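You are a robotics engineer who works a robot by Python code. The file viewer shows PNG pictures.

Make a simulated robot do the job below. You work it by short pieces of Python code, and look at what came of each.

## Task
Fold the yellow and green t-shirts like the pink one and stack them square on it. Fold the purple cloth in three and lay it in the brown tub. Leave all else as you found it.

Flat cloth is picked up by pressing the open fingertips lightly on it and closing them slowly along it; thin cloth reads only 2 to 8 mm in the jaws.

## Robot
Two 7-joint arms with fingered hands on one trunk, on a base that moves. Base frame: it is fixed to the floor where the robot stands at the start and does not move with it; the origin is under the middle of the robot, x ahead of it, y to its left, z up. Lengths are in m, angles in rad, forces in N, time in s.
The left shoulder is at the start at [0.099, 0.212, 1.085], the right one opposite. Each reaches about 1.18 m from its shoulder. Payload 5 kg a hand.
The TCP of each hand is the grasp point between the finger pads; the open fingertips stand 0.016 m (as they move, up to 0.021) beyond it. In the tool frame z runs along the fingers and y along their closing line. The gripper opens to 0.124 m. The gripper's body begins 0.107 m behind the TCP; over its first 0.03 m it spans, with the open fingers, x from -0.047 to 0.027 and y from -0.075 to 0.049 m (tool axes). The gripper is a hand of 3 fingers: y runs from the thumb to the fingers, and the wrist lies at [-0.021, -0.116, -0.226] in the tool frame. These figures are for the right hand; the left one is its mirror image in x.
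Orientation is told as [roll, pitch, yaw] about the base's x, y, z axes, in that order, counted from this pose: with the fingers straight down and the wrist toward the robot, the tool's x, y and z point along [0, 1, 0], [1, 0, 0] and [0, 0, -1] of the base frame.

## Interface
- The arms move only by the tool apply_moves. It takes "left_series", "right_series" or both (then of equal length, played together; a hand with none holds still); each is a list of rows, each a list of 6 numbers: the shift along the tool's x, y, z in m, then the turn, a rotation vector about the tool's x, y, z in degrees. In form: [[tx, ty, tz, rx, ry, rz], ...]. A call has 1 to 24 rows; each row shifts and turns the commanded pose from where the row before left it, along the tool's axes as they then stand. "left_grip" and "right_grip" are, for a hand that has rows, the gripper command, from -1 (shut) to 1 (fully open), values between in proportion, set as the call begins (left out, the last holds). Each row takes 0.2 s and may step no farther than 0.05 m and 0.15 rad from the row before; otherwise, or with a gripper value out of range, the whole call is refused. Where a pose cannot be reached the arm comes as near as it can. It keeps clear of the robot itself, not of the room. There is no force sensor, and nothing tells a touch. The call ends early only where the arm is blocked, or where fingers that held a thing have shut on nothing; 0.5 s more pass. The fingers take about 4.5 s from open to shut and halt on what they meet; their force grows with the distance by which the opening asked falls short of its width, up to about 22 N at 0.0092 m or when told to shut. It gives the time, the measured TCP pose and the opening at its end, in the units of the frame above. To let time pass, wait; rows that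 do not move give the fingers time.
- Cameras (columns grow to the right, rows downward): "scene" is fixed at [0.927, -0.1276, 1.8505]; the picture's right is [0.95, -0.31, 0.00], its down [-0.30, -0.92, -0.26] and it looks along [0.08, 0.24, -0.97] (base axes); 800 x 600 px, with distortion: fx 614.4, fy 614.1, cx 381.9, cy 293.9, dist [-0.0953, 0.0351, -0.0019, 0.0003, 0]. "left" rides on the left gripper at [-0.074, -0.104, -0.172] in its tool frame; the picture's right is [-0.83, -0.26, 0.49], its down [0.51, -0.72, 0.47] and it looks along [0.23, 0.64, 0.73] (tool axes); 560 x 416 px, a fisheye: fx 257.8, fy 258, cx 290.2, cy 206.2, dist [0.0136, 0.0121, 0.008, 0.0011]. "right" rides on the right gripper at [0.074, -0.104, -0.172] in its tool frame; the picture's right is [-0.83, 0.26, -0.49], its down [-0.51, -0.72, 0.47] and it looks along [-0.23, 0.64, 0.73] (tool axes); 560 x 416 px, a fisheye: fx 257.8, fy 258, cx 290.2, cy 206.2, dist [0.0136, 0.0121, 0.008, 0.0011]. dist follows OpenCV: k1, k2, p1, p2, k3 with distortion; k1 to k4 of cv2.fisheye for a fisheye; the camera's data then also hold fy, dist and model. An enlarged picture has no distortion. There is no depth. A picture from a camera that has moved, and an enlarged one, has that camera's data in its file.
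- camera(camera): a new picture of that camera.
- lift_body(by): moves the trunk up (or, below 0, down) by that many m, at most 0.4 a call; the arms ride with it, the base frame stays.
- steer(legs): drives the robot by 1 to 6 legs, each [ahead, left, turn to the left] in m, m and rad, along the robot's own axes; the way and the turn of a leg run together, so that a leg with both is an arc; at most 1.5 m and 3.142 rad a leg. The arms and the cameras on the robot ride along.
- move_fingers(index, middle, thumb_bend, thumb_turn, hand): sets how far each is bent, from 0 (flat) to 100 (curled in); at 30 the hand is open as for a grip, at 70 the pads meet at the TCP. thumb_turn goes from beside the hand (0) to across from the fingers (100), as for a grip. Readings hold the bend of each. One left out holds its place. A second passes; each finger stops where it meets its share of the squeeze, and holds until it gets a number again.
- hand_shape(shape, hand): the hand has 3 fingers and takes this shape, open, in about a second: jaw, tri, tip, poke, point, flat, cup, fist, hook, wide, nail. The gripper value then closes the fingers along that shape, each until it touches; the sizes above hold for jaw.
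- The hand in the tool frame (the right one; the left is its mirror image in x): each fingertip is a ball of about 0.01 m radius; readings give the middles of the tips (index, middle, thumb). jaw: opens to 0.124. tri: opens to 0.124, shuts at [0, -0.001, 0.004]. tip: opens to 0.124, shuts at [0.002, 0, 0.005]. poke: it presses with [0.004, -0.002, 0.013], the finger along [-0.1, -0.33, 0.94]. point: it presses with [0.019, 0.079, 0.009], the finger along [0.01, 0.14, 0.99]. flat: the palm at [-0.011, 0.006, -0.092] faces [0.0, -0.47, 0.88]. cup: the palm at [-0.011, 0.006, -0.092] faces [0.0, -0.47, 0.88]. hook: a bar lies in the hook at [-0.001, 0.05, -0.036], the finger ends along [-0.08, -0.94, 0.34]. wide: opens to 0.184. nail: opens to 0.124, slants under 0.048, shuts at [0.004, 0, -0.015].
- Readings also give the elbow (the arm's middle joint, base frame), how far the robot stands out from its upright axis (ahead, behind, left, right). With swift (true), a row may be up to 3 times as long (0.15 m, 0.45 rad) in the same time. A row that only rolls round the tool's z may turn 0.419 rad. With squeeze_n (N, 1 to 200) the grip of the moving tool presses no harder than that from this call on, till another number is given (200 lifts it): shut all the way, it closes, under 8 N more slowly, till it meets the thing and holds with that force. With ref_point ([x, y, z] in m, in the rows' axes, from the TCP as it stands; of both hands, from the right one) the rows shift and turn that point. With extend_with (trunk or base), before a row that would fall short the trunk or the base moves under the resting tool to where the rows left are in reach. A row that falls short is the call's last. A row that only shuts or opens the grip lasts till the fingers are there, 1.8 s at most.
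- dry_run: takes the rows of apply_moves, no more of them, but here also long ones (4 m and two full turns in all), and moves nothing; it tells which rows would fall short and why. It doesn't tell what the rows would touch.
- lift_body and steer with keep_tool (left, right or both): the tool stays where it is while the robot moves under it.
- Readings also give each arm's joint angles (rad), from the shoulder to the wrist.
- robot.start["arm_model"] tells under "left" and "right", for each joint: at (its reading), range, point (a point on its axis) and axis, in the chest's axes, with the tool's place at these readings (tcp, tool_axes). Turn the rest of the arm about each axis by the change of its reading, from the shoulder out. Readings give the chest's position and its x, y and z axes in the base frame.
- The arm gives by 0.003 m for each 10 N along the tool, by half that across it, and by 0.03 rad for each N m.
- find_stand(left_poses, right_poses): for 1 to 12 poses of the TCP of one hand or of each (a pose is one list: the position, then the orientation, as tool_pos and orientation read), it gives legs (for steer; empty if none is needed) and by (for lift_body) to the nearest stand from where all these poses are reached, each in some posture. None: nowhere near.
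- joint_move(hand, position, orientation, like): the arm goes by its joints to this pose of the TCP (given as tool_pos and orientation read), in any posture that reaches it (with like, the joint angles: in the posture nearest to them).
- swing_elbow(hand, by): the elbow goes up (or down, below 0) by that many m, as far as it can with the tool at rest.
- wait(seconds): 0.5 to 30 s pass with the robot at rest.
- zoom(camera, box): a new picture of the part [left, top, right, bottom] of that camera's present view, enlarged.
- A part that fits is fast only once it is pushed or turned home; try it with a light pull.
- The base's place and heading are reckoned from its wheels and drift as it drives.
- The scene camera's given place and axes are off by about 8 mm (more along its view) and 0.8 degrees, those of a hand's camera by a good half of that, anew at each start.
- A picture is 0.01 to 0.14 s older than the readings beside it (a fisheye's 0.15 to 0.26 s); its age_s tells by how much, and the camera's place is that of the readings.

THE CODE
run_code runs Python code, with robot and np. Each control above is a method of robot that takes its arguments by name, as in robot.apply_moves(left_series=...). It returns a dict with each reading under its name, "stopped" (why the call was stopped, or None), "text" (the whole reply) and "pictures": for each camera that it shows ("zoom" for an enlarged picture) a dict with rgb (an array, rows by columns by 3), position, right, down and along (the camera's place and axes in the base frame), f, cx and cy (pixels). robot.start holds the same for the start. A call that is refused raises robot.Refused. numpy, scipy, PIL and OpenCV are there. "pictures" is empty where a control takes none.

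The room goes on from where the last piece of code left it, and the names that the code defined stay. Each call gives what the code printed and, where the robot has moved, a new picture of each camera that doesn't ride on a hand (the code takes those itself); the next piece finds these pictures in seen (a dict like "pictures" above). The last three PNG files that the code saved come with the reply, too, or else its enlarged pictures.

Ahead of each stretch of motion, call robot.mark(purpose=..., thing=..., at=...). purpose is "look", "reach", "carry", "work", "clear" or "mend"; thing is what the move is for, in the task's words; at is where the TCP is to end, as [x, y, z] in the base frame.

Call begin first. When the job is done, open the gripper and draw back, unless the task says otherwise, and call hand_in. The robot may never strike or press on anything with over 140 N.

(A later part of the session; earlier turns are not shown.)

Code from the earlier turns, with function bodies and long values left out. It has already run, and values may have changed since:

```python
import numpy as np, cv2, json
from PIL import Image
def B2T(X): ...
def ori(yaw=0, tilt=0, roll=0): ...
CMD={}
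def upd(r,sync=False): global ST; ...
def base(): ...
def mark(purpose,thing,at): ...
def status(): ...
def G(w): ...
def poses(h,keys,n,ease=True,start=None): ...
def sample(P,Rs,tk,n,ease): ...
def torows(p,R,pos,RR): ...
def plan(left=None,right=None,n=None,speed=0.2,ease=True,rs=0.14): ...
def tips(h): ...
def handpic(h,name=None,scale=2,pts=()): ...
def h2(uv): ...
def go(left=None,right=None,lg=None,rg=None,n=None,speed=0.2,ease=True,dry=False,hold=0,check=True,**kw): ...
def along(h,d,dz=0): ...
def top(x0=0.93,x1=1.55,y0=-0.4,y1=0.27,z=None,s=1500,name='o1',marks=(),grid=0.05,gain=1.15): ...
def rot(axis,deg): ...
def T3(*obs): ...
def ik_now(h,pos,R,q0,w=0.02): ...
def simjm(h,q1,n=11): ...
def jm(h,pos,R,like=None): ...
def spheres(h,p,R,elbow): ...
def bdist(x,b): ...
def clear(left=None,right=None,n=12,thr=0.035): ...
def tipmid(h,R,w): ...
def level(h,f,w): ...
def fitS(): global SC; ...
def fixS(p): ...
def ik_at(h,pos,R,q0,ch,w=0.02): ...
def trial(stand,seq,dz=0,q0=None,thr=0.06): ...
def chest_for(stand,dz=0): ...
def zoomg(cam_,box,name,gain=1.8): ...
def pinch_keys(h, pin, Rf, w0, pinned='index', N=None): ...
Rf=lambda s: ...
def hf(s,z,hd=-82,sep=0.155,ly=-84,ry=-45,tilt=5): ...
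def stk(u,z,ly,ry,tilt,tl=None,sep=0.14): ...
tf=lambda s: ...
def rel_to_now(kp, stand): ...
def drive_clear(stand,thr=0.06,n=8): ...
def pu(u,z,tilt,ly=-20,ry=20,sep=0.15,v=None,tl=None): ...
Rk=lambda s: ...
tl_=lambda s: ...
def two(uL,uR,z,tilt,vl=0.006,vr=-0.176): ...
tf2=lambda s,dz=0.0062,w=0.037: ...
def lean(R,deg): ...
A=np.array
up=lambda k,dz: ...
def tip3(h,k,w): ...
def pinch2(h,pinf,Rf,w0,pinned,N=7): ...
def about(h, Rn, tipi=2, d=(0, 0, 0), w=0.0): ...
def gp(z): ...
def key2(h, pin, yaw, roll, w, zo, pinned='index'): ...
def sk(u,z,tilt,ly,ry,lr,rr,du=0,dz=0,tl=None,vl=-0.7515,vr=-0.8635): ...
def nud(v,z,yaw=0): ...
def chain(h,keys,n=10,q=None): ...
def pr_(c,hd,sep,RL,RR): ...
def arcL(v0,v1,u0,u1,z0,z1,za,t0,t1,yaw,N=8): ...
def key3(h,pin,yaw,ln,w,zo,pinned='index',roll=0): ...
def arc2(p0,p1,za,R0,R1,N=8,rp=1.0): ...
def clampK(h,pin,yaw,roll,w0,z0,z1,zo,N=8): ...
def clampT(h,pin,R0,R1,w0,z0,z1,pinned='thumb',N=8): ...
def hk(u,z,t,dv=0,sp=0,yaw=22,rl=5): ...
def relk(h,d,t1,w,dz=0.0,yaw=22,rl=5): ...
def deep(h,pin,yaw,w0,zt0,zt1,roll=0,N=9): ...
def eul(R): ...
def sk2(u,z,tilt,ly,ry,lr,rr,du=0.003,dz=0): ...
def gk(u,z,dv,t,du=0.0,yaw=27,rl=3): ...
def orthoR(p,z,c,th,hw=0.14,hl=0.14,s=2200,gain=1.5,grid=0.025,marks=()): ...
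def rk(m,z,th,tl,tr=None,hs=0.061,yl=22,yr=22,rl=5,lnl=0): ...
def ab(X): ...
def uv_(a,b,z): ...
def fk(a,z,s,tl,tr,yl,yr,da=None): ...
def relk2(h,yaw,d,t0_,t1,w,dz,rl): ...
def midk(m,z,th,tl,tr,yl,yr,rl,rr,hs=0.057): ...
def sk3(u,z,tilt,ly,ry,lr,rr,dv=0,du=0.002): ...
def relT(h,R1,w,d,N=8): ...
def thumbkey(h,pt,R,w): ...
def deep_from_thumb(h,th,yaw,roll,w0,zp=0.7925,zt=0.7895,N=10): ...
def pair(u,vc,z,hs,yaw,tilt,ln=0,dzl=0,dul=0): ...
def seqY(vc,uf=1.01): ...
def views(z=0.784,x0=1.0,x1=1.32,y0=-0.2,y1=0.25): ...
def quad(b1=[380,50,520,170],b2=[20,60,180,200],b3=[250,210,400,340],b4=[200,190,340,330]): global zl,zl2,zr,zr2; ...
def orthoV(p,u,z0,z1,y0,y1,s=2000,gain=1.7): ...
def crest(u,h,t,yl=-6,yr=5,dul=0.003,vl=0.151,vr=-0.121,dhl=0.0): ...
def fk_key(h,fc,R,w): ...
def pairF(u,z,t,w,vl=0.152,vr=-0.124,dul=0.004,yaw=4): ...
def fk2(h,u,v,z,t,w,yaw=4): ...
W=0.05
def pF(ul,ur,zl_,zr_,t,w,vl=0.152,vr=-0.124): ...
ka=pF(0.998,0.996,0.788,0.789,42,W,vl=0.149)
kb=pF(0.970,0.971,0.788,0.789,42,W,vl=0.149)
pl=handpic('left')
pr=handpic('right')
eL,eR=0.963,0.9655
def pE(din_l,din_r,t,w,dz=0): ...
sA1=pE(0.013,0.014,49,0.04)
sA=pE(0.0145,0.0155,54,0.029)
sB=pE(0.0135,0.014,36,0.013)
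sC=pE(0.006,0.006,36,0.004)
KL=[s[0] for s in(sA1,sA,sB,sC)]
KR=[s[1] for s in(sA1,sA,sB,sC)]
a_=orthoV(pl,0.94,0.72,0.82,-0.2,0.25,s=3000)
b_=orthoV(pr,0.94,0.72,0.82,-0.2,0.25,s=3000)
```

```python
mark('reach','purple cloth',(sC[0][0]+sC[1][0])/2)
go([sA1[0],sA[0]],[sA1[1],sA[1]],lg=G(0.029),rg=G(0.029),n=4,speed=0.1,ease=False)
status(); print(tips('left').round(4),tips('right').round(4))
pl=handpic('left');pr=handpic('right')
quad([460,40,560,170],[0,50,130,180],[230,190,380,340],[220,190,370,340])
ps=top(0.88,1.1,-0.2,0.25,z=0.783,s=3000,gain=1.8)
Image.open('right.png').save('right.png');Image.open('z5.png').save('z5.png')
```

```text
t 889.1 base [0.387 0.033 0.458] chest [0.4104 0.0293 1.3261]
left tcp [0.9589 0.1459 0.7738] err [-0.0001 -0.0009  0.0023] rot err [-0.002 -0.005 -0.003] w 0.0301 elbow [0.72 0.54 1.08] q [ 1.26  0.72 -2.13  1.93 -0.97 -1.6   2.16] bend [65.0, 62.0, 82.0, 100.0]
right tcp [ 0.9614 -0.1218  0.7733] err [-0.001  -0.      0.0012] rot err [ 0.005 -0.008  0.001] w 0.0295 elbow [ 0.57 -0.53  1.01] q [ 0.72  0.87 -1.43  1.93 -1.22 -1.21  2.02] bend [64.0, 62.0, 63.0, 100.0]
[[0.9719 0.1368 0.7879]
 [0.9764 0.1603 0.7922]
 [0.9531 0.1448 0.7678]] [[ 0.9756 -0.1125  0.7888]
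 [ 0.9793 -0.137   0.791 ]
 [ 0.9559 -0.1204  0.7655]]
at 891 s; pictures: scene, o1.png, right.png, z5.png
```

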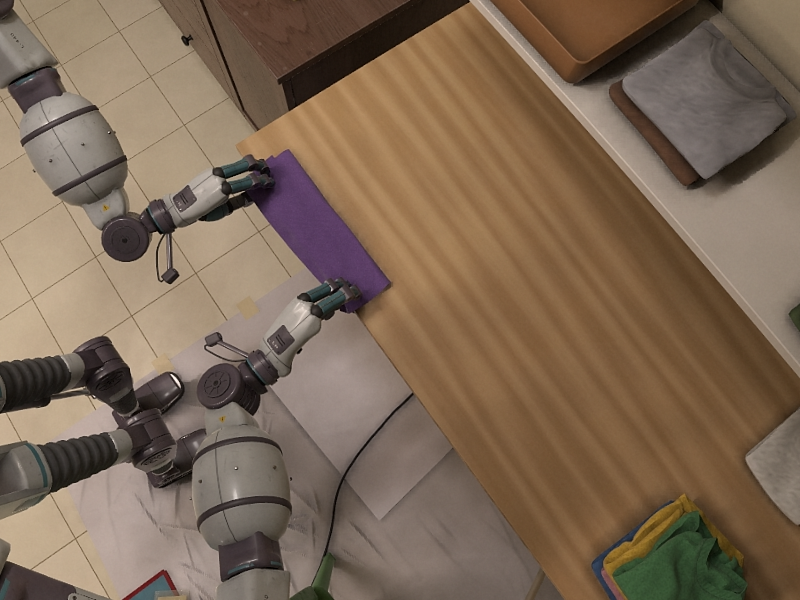

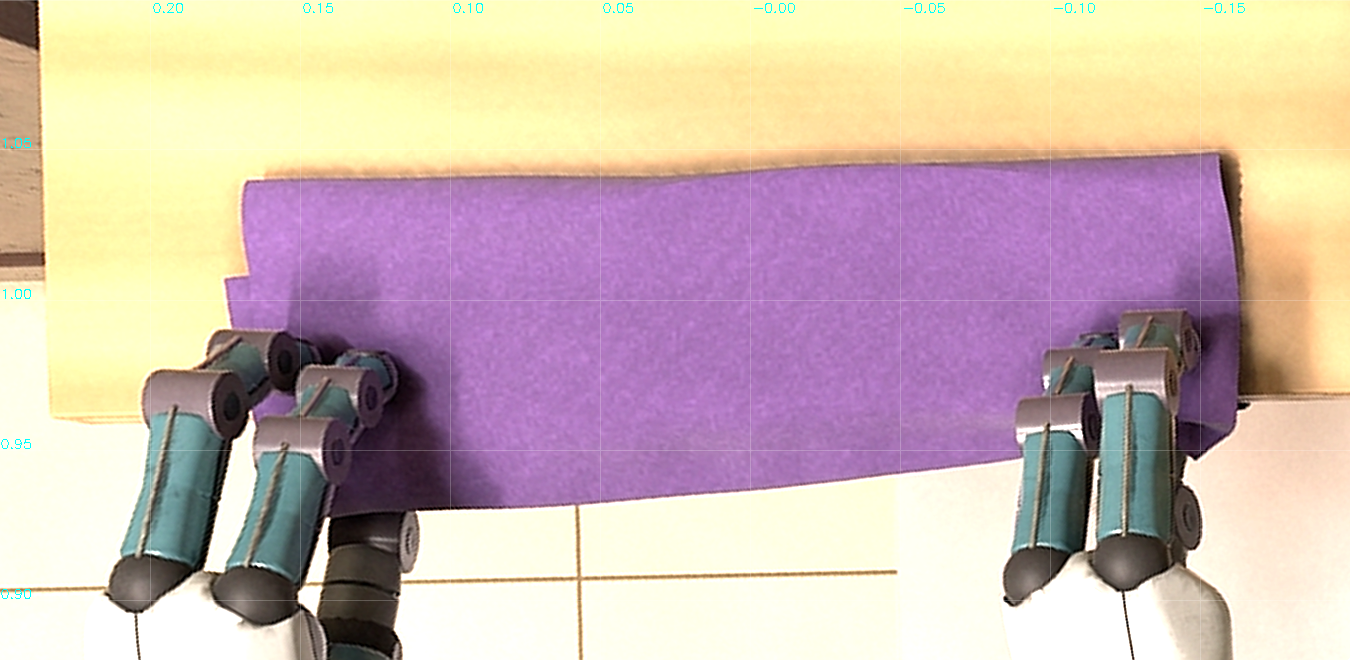

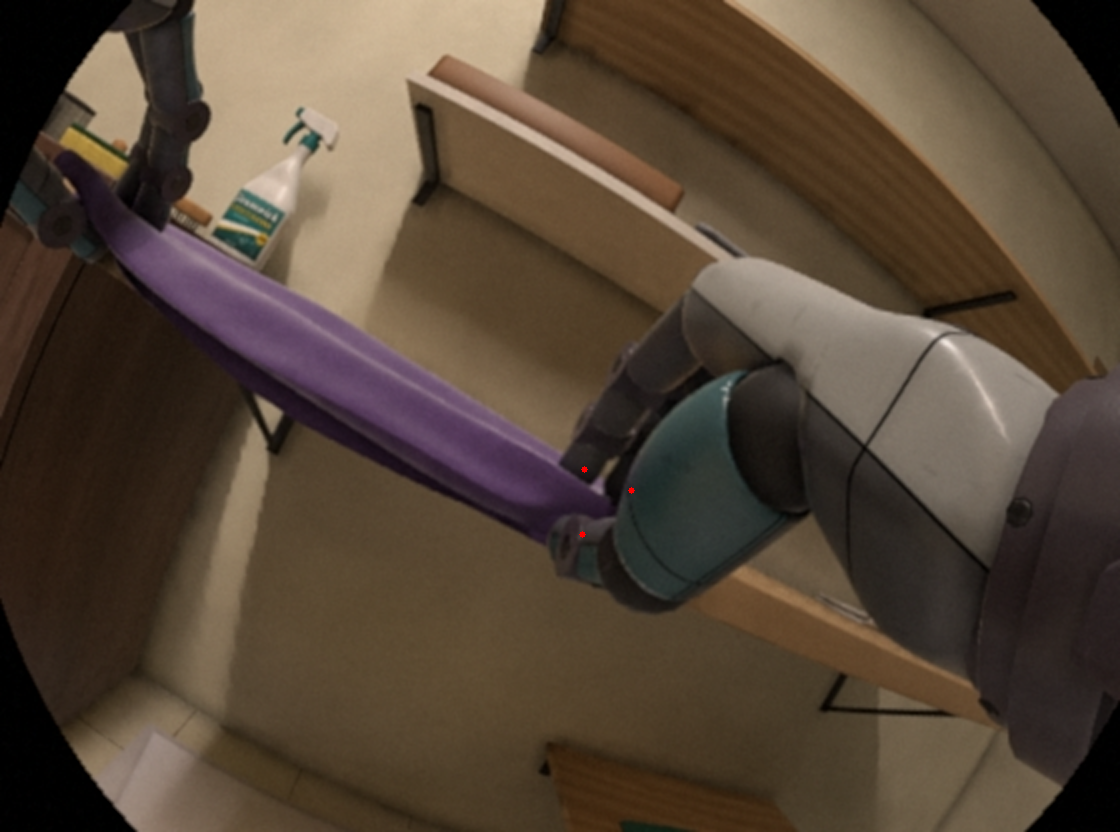

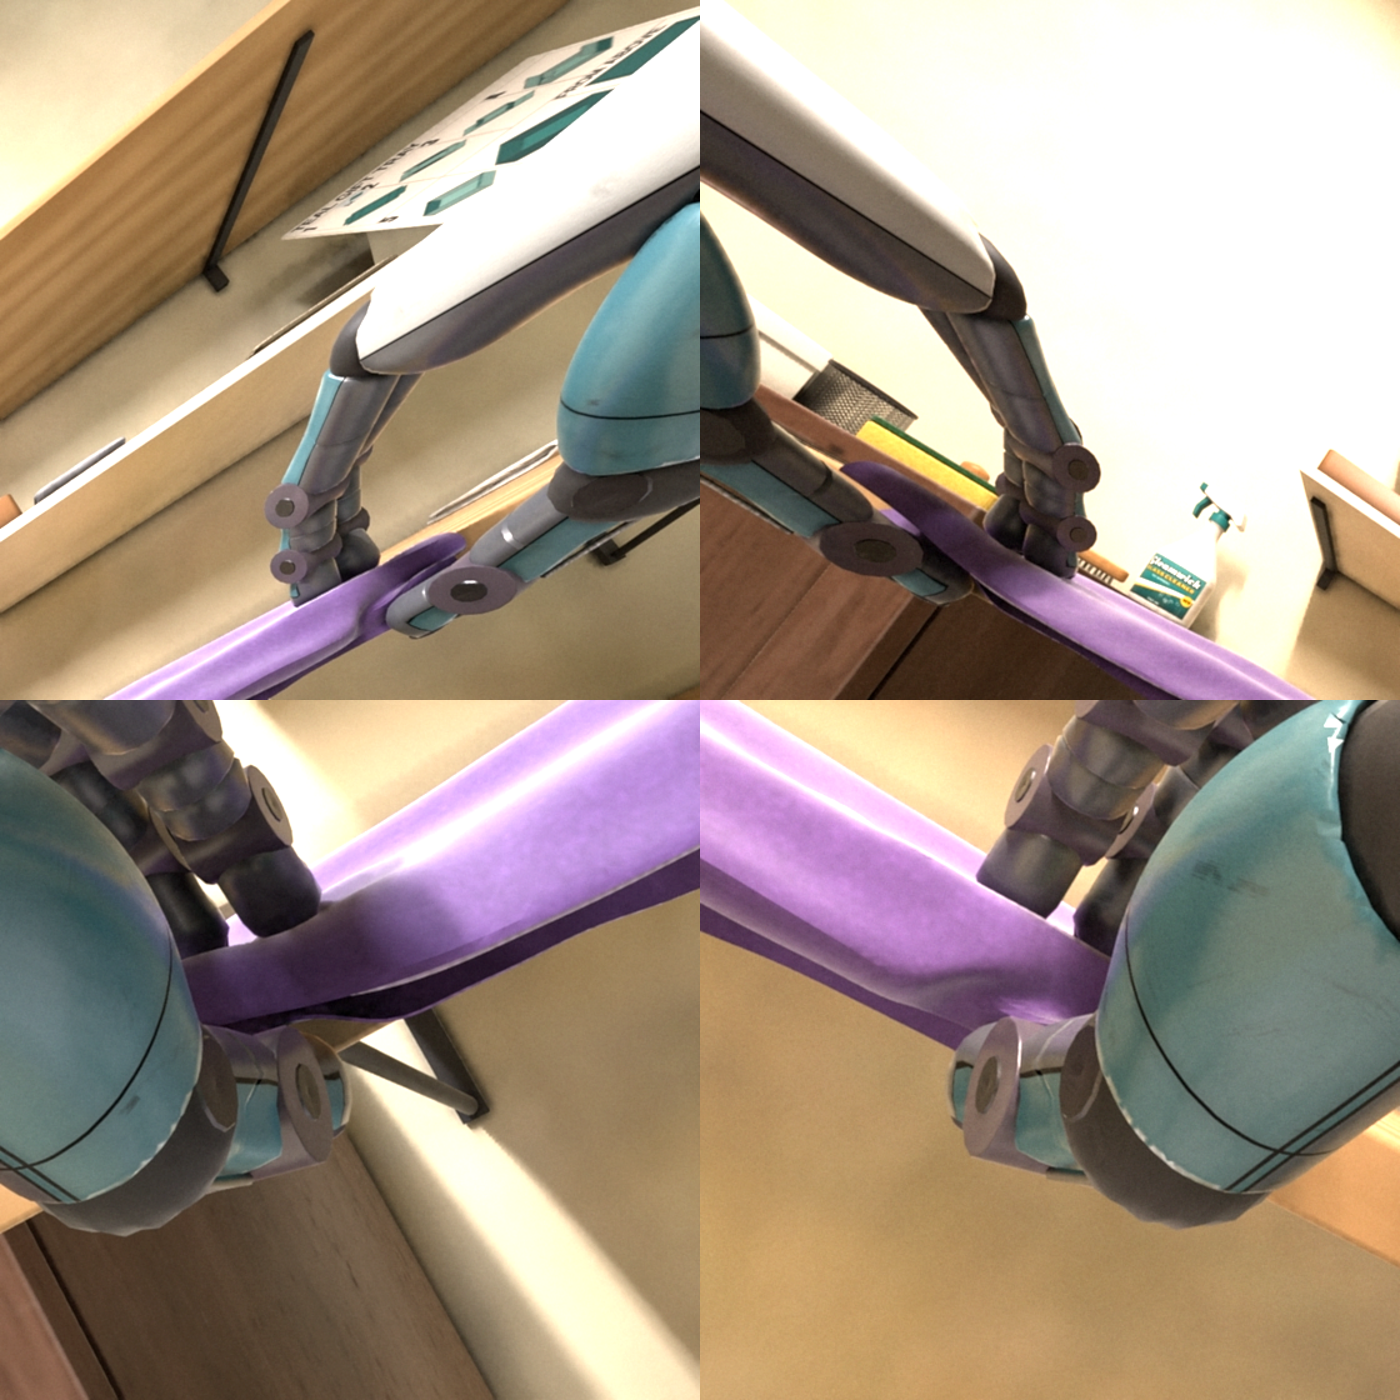

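```python
Rr=ori(4,54,0); W2=0.06
kr0=(CMD['right'][0].copy()+A([-0.001,0,0.001]),Rr)
kr1=thumbkey('right',(eR-0.012,-0.124,0.740),Rr,W2)
print(tip3('right',kr0,W2),tip3('right',kr1,W2))
mark('mend','purple cloth',kr1[0])
p0=CMD['right'][0]; 
pts=[p0+(kr0[0]-p0)*s for s in (0.3,0.6,1,1,1)]+[kr0[0]+(kr1[0]-kr0[0])*s for s in (0.25,0.7,1)]
rows=torows(*CMD['right'],np.array(pts),np.array([Rr]*len(pts)))
print(np.round(rows,4))
r=upd(robot.apply_moves(right_series=rows,right_grip=G(W2))); CMD['right']=kr1
status(); print(tips('left').round(4),tips('right').round(4))
pl=handpic('left');pr=handpic('right')
quad([480,70,560,170],[0,70,110,180],[230,190,380,340],[220,190,370,340])
ps=top(0.88,1.1,-0.2,0.25,z=0.783,s=3000,gain=1.8)
Image.open('right.png').save('right.png');Image.open('z5.png').save('z5.png')
```

```text
[[ 0.9882 -0.1109  0.8026]
 [ 0.9901 -0.1358  0.8025]
 [ 0.9409 -0.1232  0.7386]] [[ 1.0007 -0.1117  0.804 ]
 [ 1.0026 -0.1366  0.8039]
 [ 0.9535 -0.124   0.74  ]]
[[ 0.      0.0001 -0.0004 -0.      0.      0.    ]
 [ 0.      0.0001 -0.0004  0.      0.      0.    ]
 [ 0.      0.0001 -0.0006  0.      0.      0.    ]
 [ 0.      0.      0.      0.      0.      0.    ]
 [ 0.      0.      0.      0.      0.      0.    ]
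 [-0.0004  0.0021  0.0023  0.      0.      0.    ]
 [-0.0008  0.0038  0.0042  0.      0.      0.    ]
 [-0.0005  0.0025  0.0028  0.      0.      0.    ]]
t 893.6 base [0.387 0.033 0.458] chest [0.4115 0.0293 1.326 ]
left tcp [0.9586 0.1458 0.7733] err [-0.0003 -0.001   0.0018] rot err [-0.002 -0.006 -0.003] w 0.022 elbow [0.72 0.54 1.08] q [ 1.26  0.72 -2.13  1.93 -0.97 -1.6   2.16] bend [62.0, 60.0, 64.0, 100.0]
right tcp [ 0.9747 -0.1231  0.7729] err [ 0.0007 -0.0005 -0.0016] rot err [ 0.002 -0.005  0.001] w 0.0581 elbow [ 0.57 -0.52  1.01] q [ 0.73  0.87 -1.42  1.92 -1.2  -1.19  2.02] bend [51.0, 51.0, 53.0, 100.0]
[[0.9749 0.1361 0.7878]
 [0.9782 0.1596 0.7907]
 [0.9509 0.1472 0.755 ]] [[ 1.0005 -0.112   0.803 ]
 [ 1.002  -0.1372  0.8025]
 [ 0.9529 -0.1245  0.7375]]
at 894 s; pictures: scene, o1.png, right.png, z5.png
```

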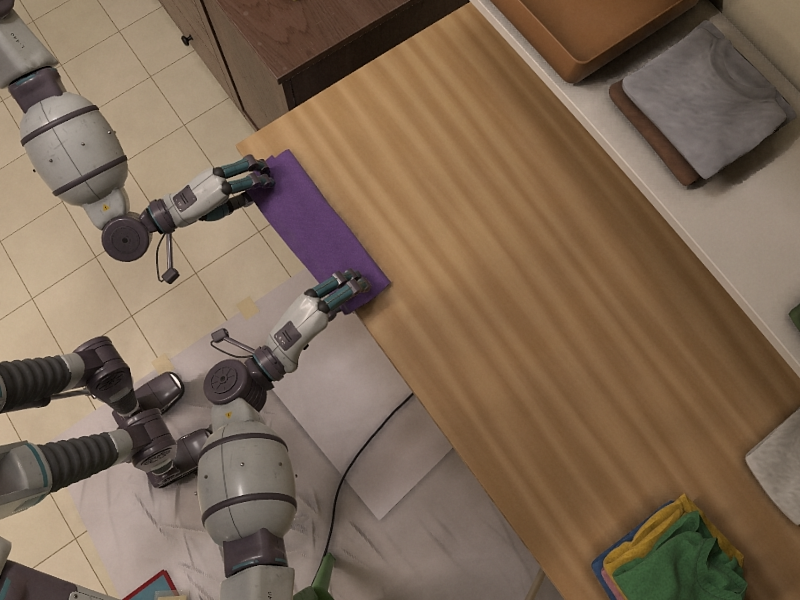

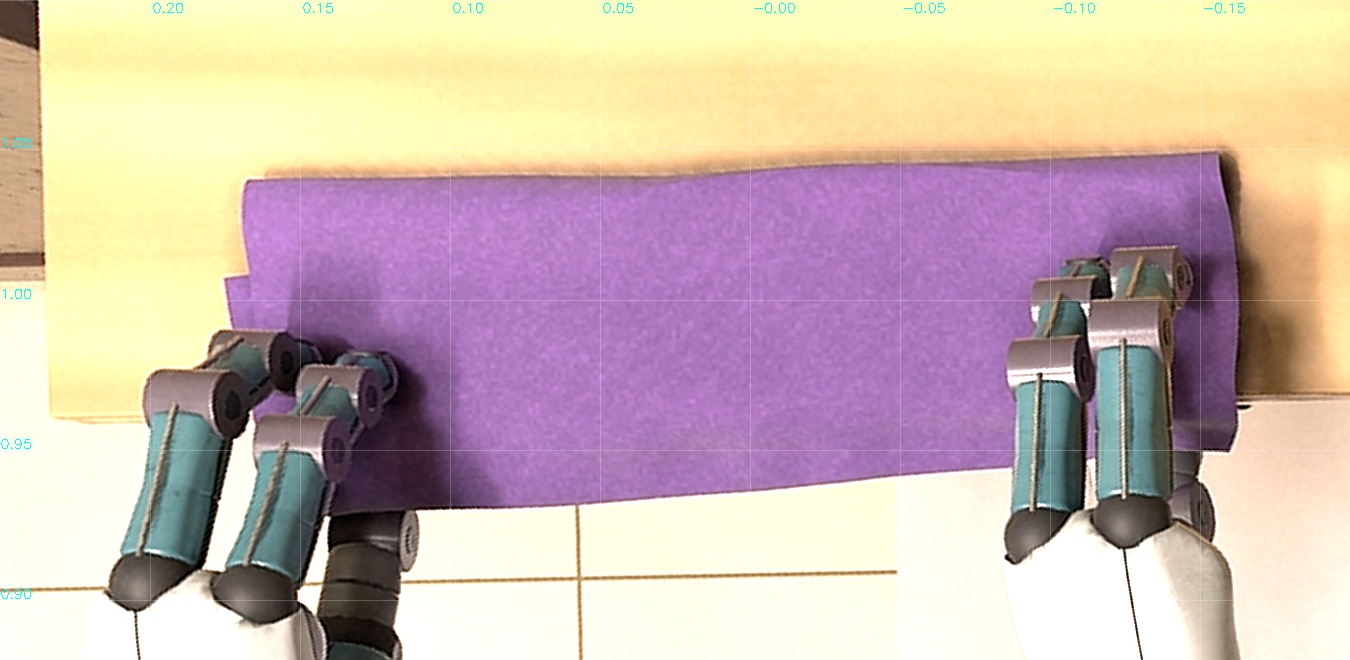

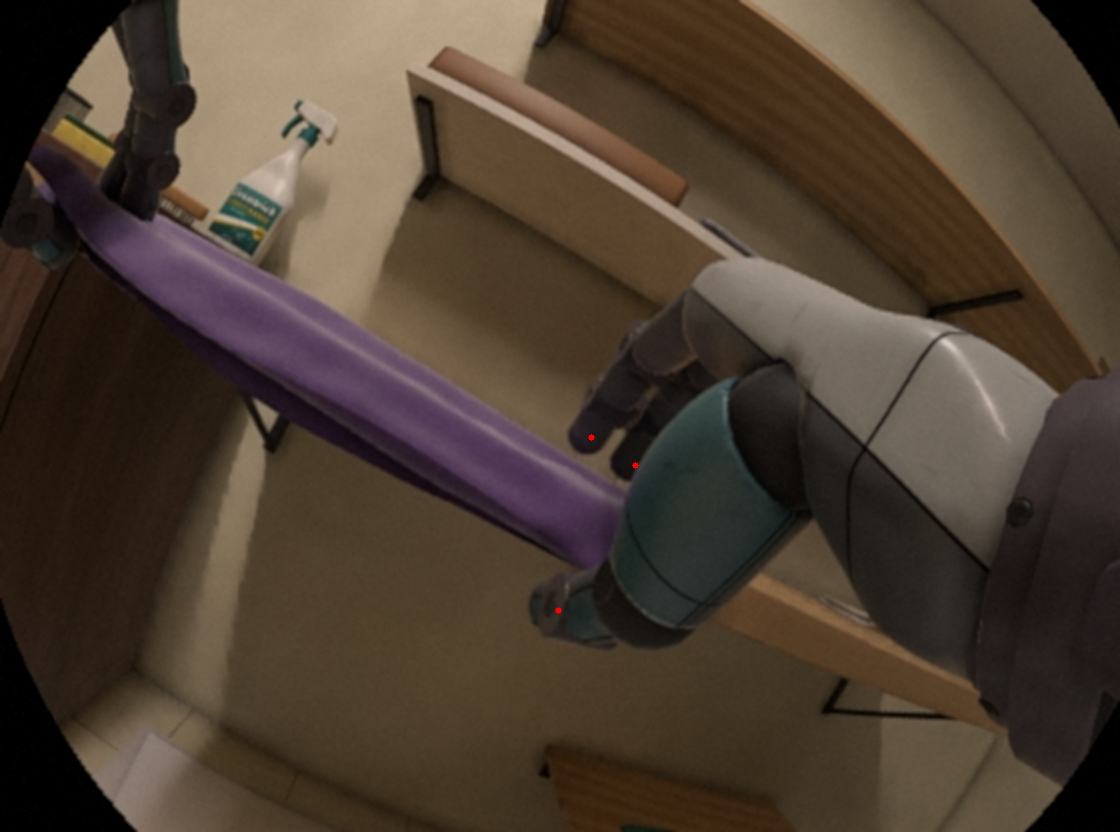

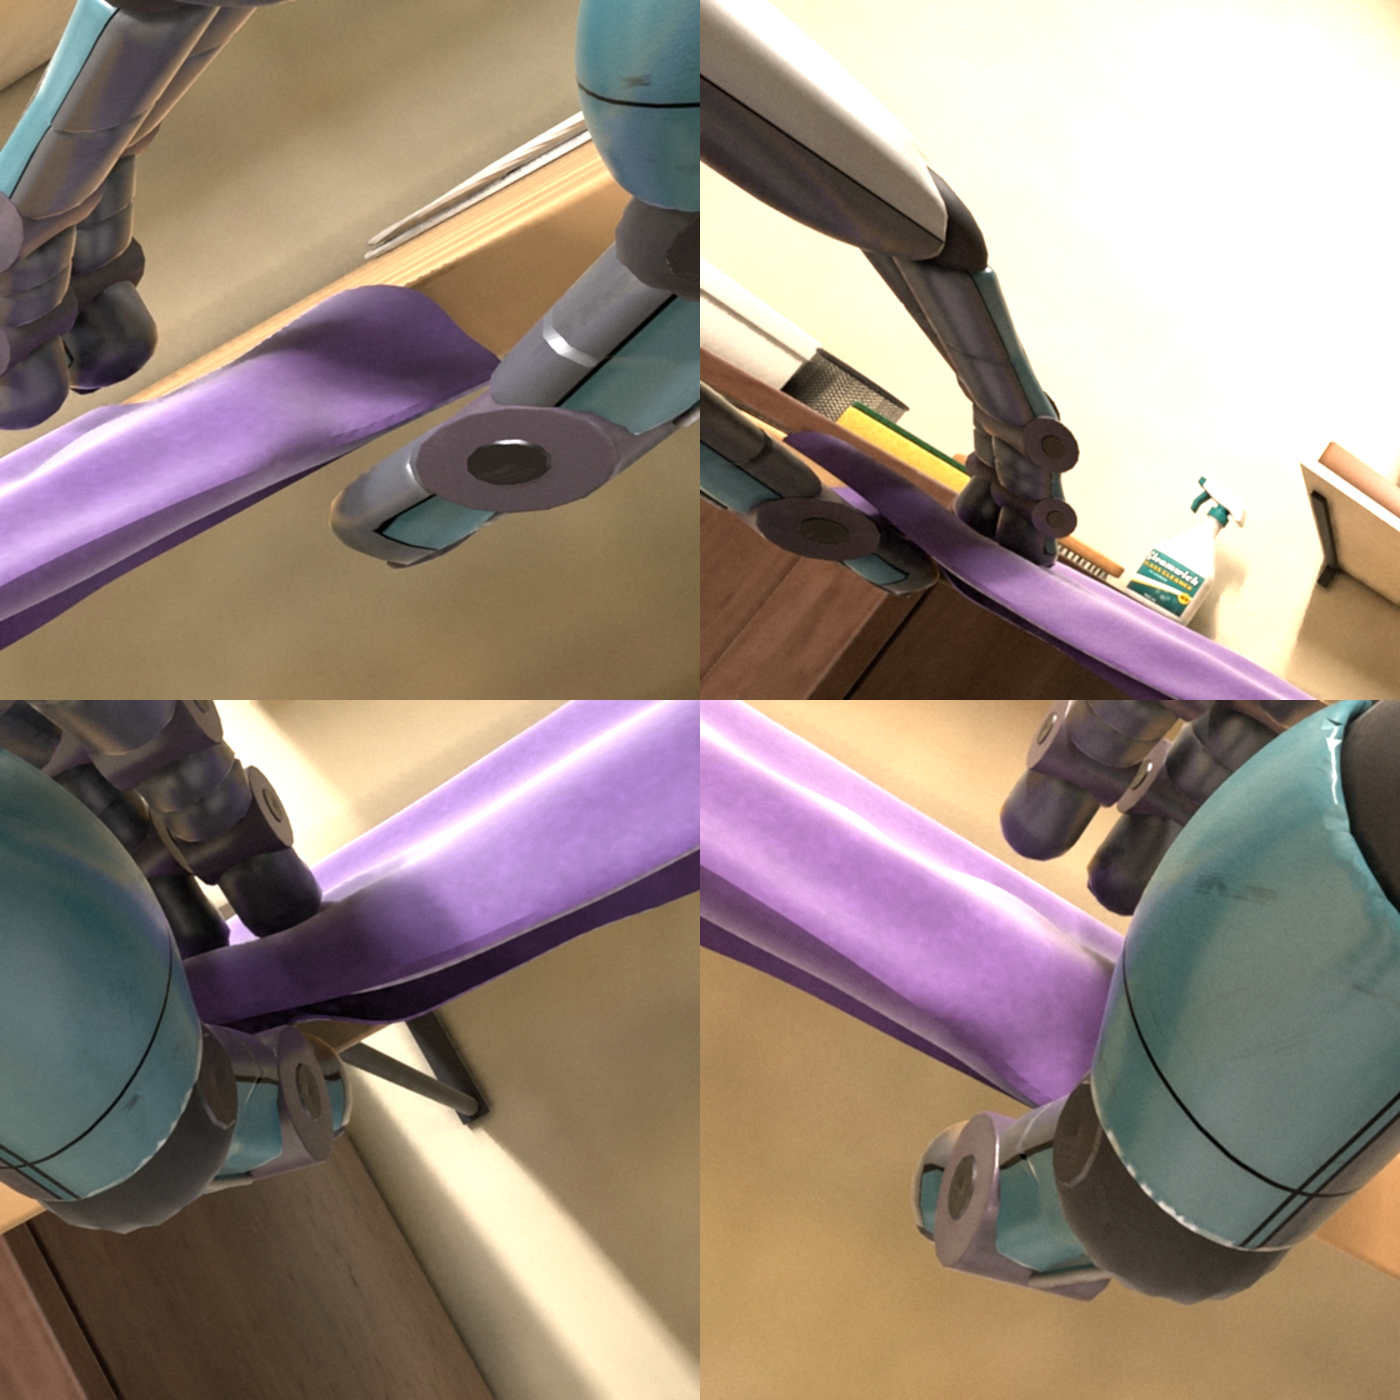

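```python
W2=0.058
ka=fk2('right',1.001,-0.124,0.7905,54,W2); kb=fk2('right',1.004,-0.124,0.7895,54,W2); kc=fk2('right',1.015,-0.124,0.7895,54,W2)
print(tip3('right',kc,W2))
mark('mend','purple cloth',kc[0])
go(None,[ka,kb,kc],n=6,speed=0.05)
status(); print(tips('left').round(4),tips('right').round(4))
def look2():
    global pl,pr,ps
    pl=handpic('left');pr=handpic('right')
    quad([470,70,560,170],[0,70,110,180],[230,190,380,340],[220,190,370,340])
    ps=top(0.88,1.1,-0.2,0.25,z=0.783,s=3000,gain=1.8)
    Image.open('right.png').save('right.png');Image.open('z5.png').save('z5.png')
look2()
```

```text
[[ 1.0141 -0.1115  0.7896]
 [ 1.016  -0.1364  0.7895]
 [ 0.968  -0.1237  0.7272]]
t 895.3 base [0.387 0.033 0.458] chest [0.4113 0.0294 1.3261]
left tcp [0.9584 0.1459 0.7731] err [-0.0005 -0.0009  0.0016] rot err [-0.002 -0.006 -0.003] w 0.022 elbow [0.72 0.54 1.08] q [ 1.26  0.72 -2.13  1.93 -0.97 -1.6   2.16] bend [62.0, 60.0, 64.0, 100.0]
right tcp [ 0.9881 -0.123   0.7595] err [ 0.0001 -0.0006 -0.0014] rot err [ 0.002 -0.007  0.001] w 0.0601 elbow [ 0.58 -0.52  1.  ] q [ 0.73  0.84 -1.41  1.86 -1.21 -1.17  2.05] bend [51.0, 50.0, 51.0, 100.0]
[[0.9747 0.1361 0.7876]
 [0.978  0.1596 0.7905]
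 [0.9507 0.1472 0.7548]] [[ 1.015  -0.1124  0.7898]
 [ 1.016  -0.1361  0.7893]
 [ 0.9663 -0.1244  0.7241]]
at 895 s; pictures: scene, o1.png, right.png, z5.png
```

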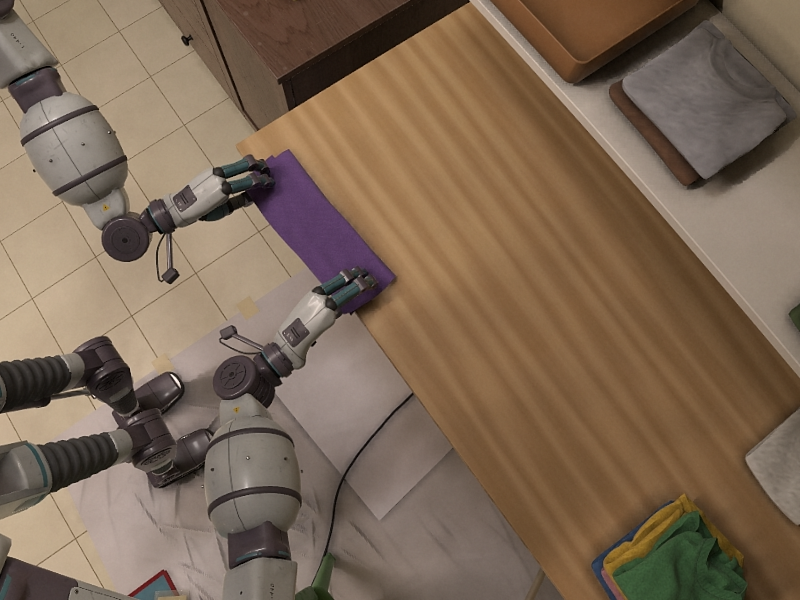

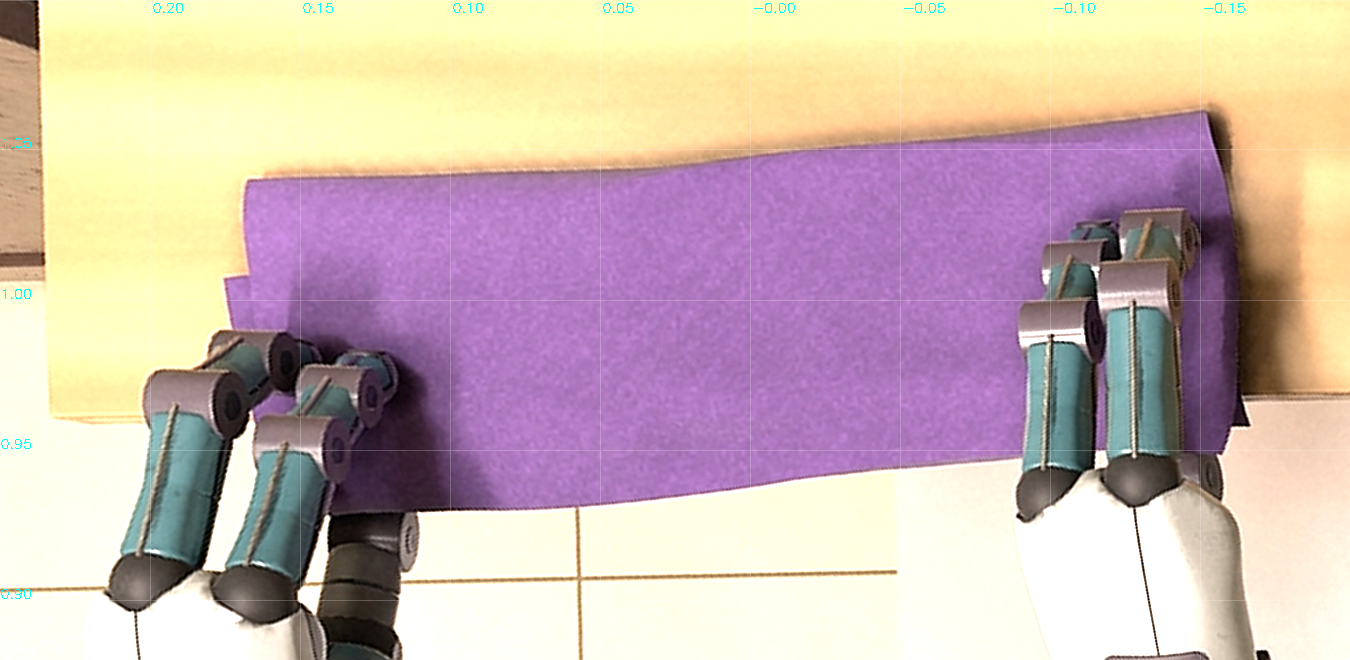

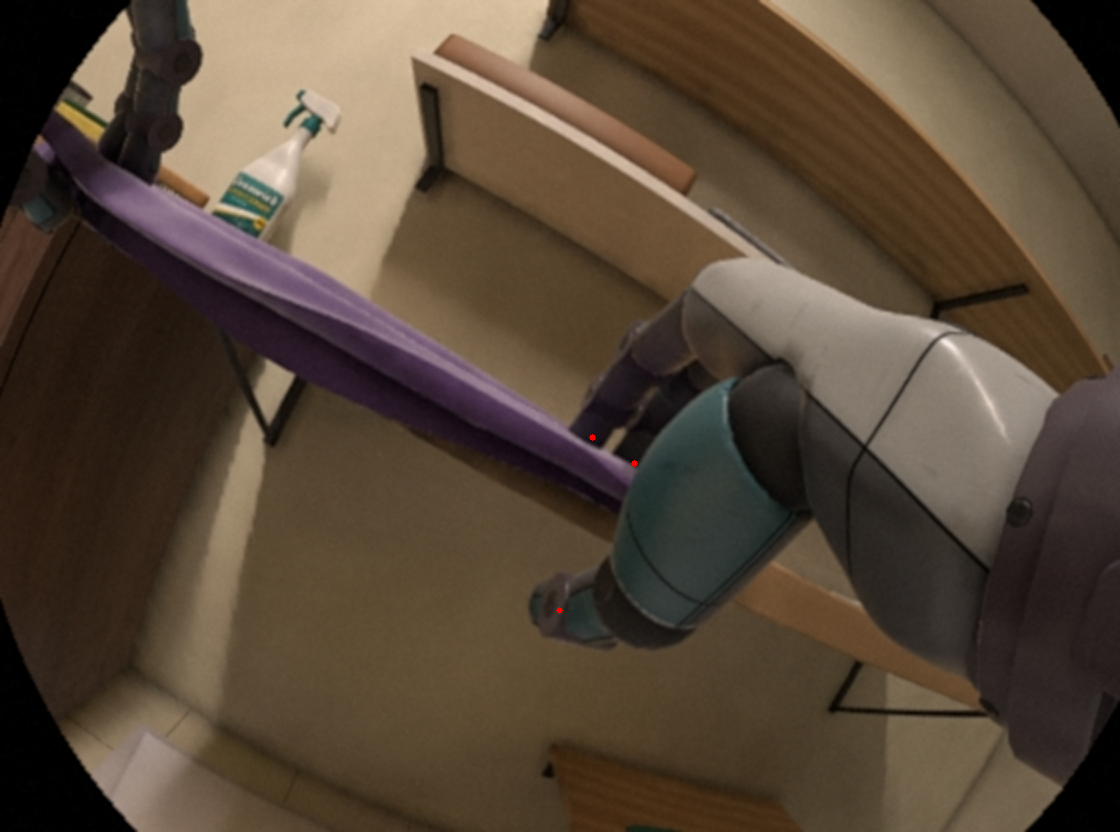

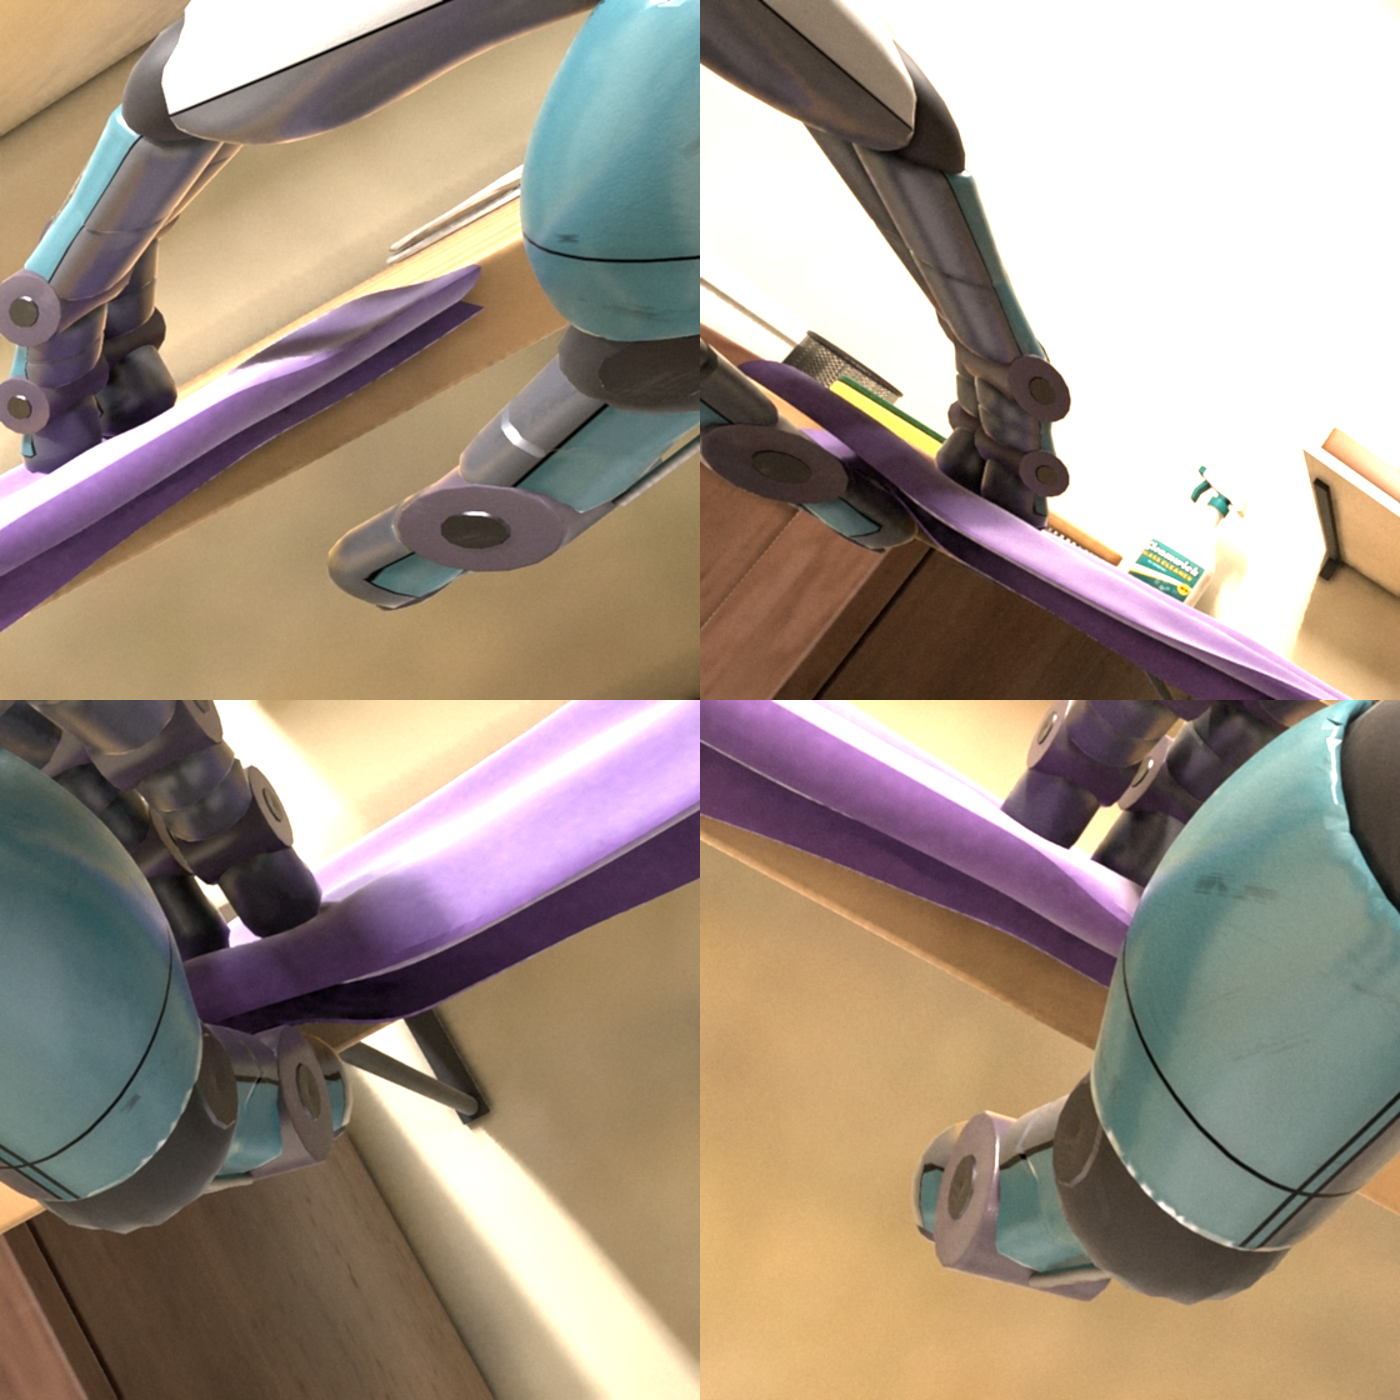

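```python
W2=0.06
ka=fk2('right',1.009,-0.124,0.7895,54,W2); kb=thumbkey('right',(eR-0.008,-0.124,0.735),ori(4,54,0),W2); kc=thumbkey('right',(eR-0.012,-0.124,0.751),ori(4,52,0),W2)
print(tip3('right',ka,W2),tip3('right',kb,W2),tip3('right',kc,W2))
mark('mend','purple cloth',kc[0])
go(None,[ka,kb,kc],n=6,speed=0.05)
status(); print(tips('left').round(4),tips('right').round(4))
look2()
```

```text
[[ 1.0081 -0.1116  0.7896]
 [ 1.01   -0.1365  0.7895]
 [ 0.9608 -0.1239  0.7256]] [[ 1.0047 -0.1117  0.799 ]
 [ 1.0066 -0.1366  0.7989]
 [ 0.9575 -0.124   0.735 ]] [[ 1.0029 -0.1115  0.8133]
 [ 1.0048 -0.1365  0.8131]
 [ 0.9535 -0.124   0.751 ]]
t 897.0 base [0.387 0.033 0.458] chest [0.4117 0.0294 1.3257]
left tcp [0.9585 0.1459 0.7731] err [-0.0004 -0.0009  0.0016] rot err [-0.002 -0.005 -0.003] w 0.0222 elbow [0.72 0.54 1.08] q [ 1.26  0.73 -2.13  1.93 -0.97 -1.6   2.16] bend [62.0, 60.0, 64.0, 100.0]
right tcp [ 0.9758 -0.1226  0.783 ] err [ 0.0006 -0.0001 -0.0017] rot err [ 0.    -0.001  0.001] w 0.0594 elbow [ 0.57 -0.53  1.02] q [ 0.74  0.88 -1.4   1.96 -1.13 -1.17  1.97] bend [51.0, 51.0, 50.0, 100.0]
[[0.9748 0.1361 0.7876]
 [0.9782 0.1596 0.7905]
 [0.9508 0.1472 0.7548]] [[ 1.0033 -0.1124  0.8104]
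 [ 1.0055 -0.1362  0.8113]
 [ 0.9527 -0.1242  0.7485]]
at 897 s; pictures: scene, o1.png, right.png, z5.png
```

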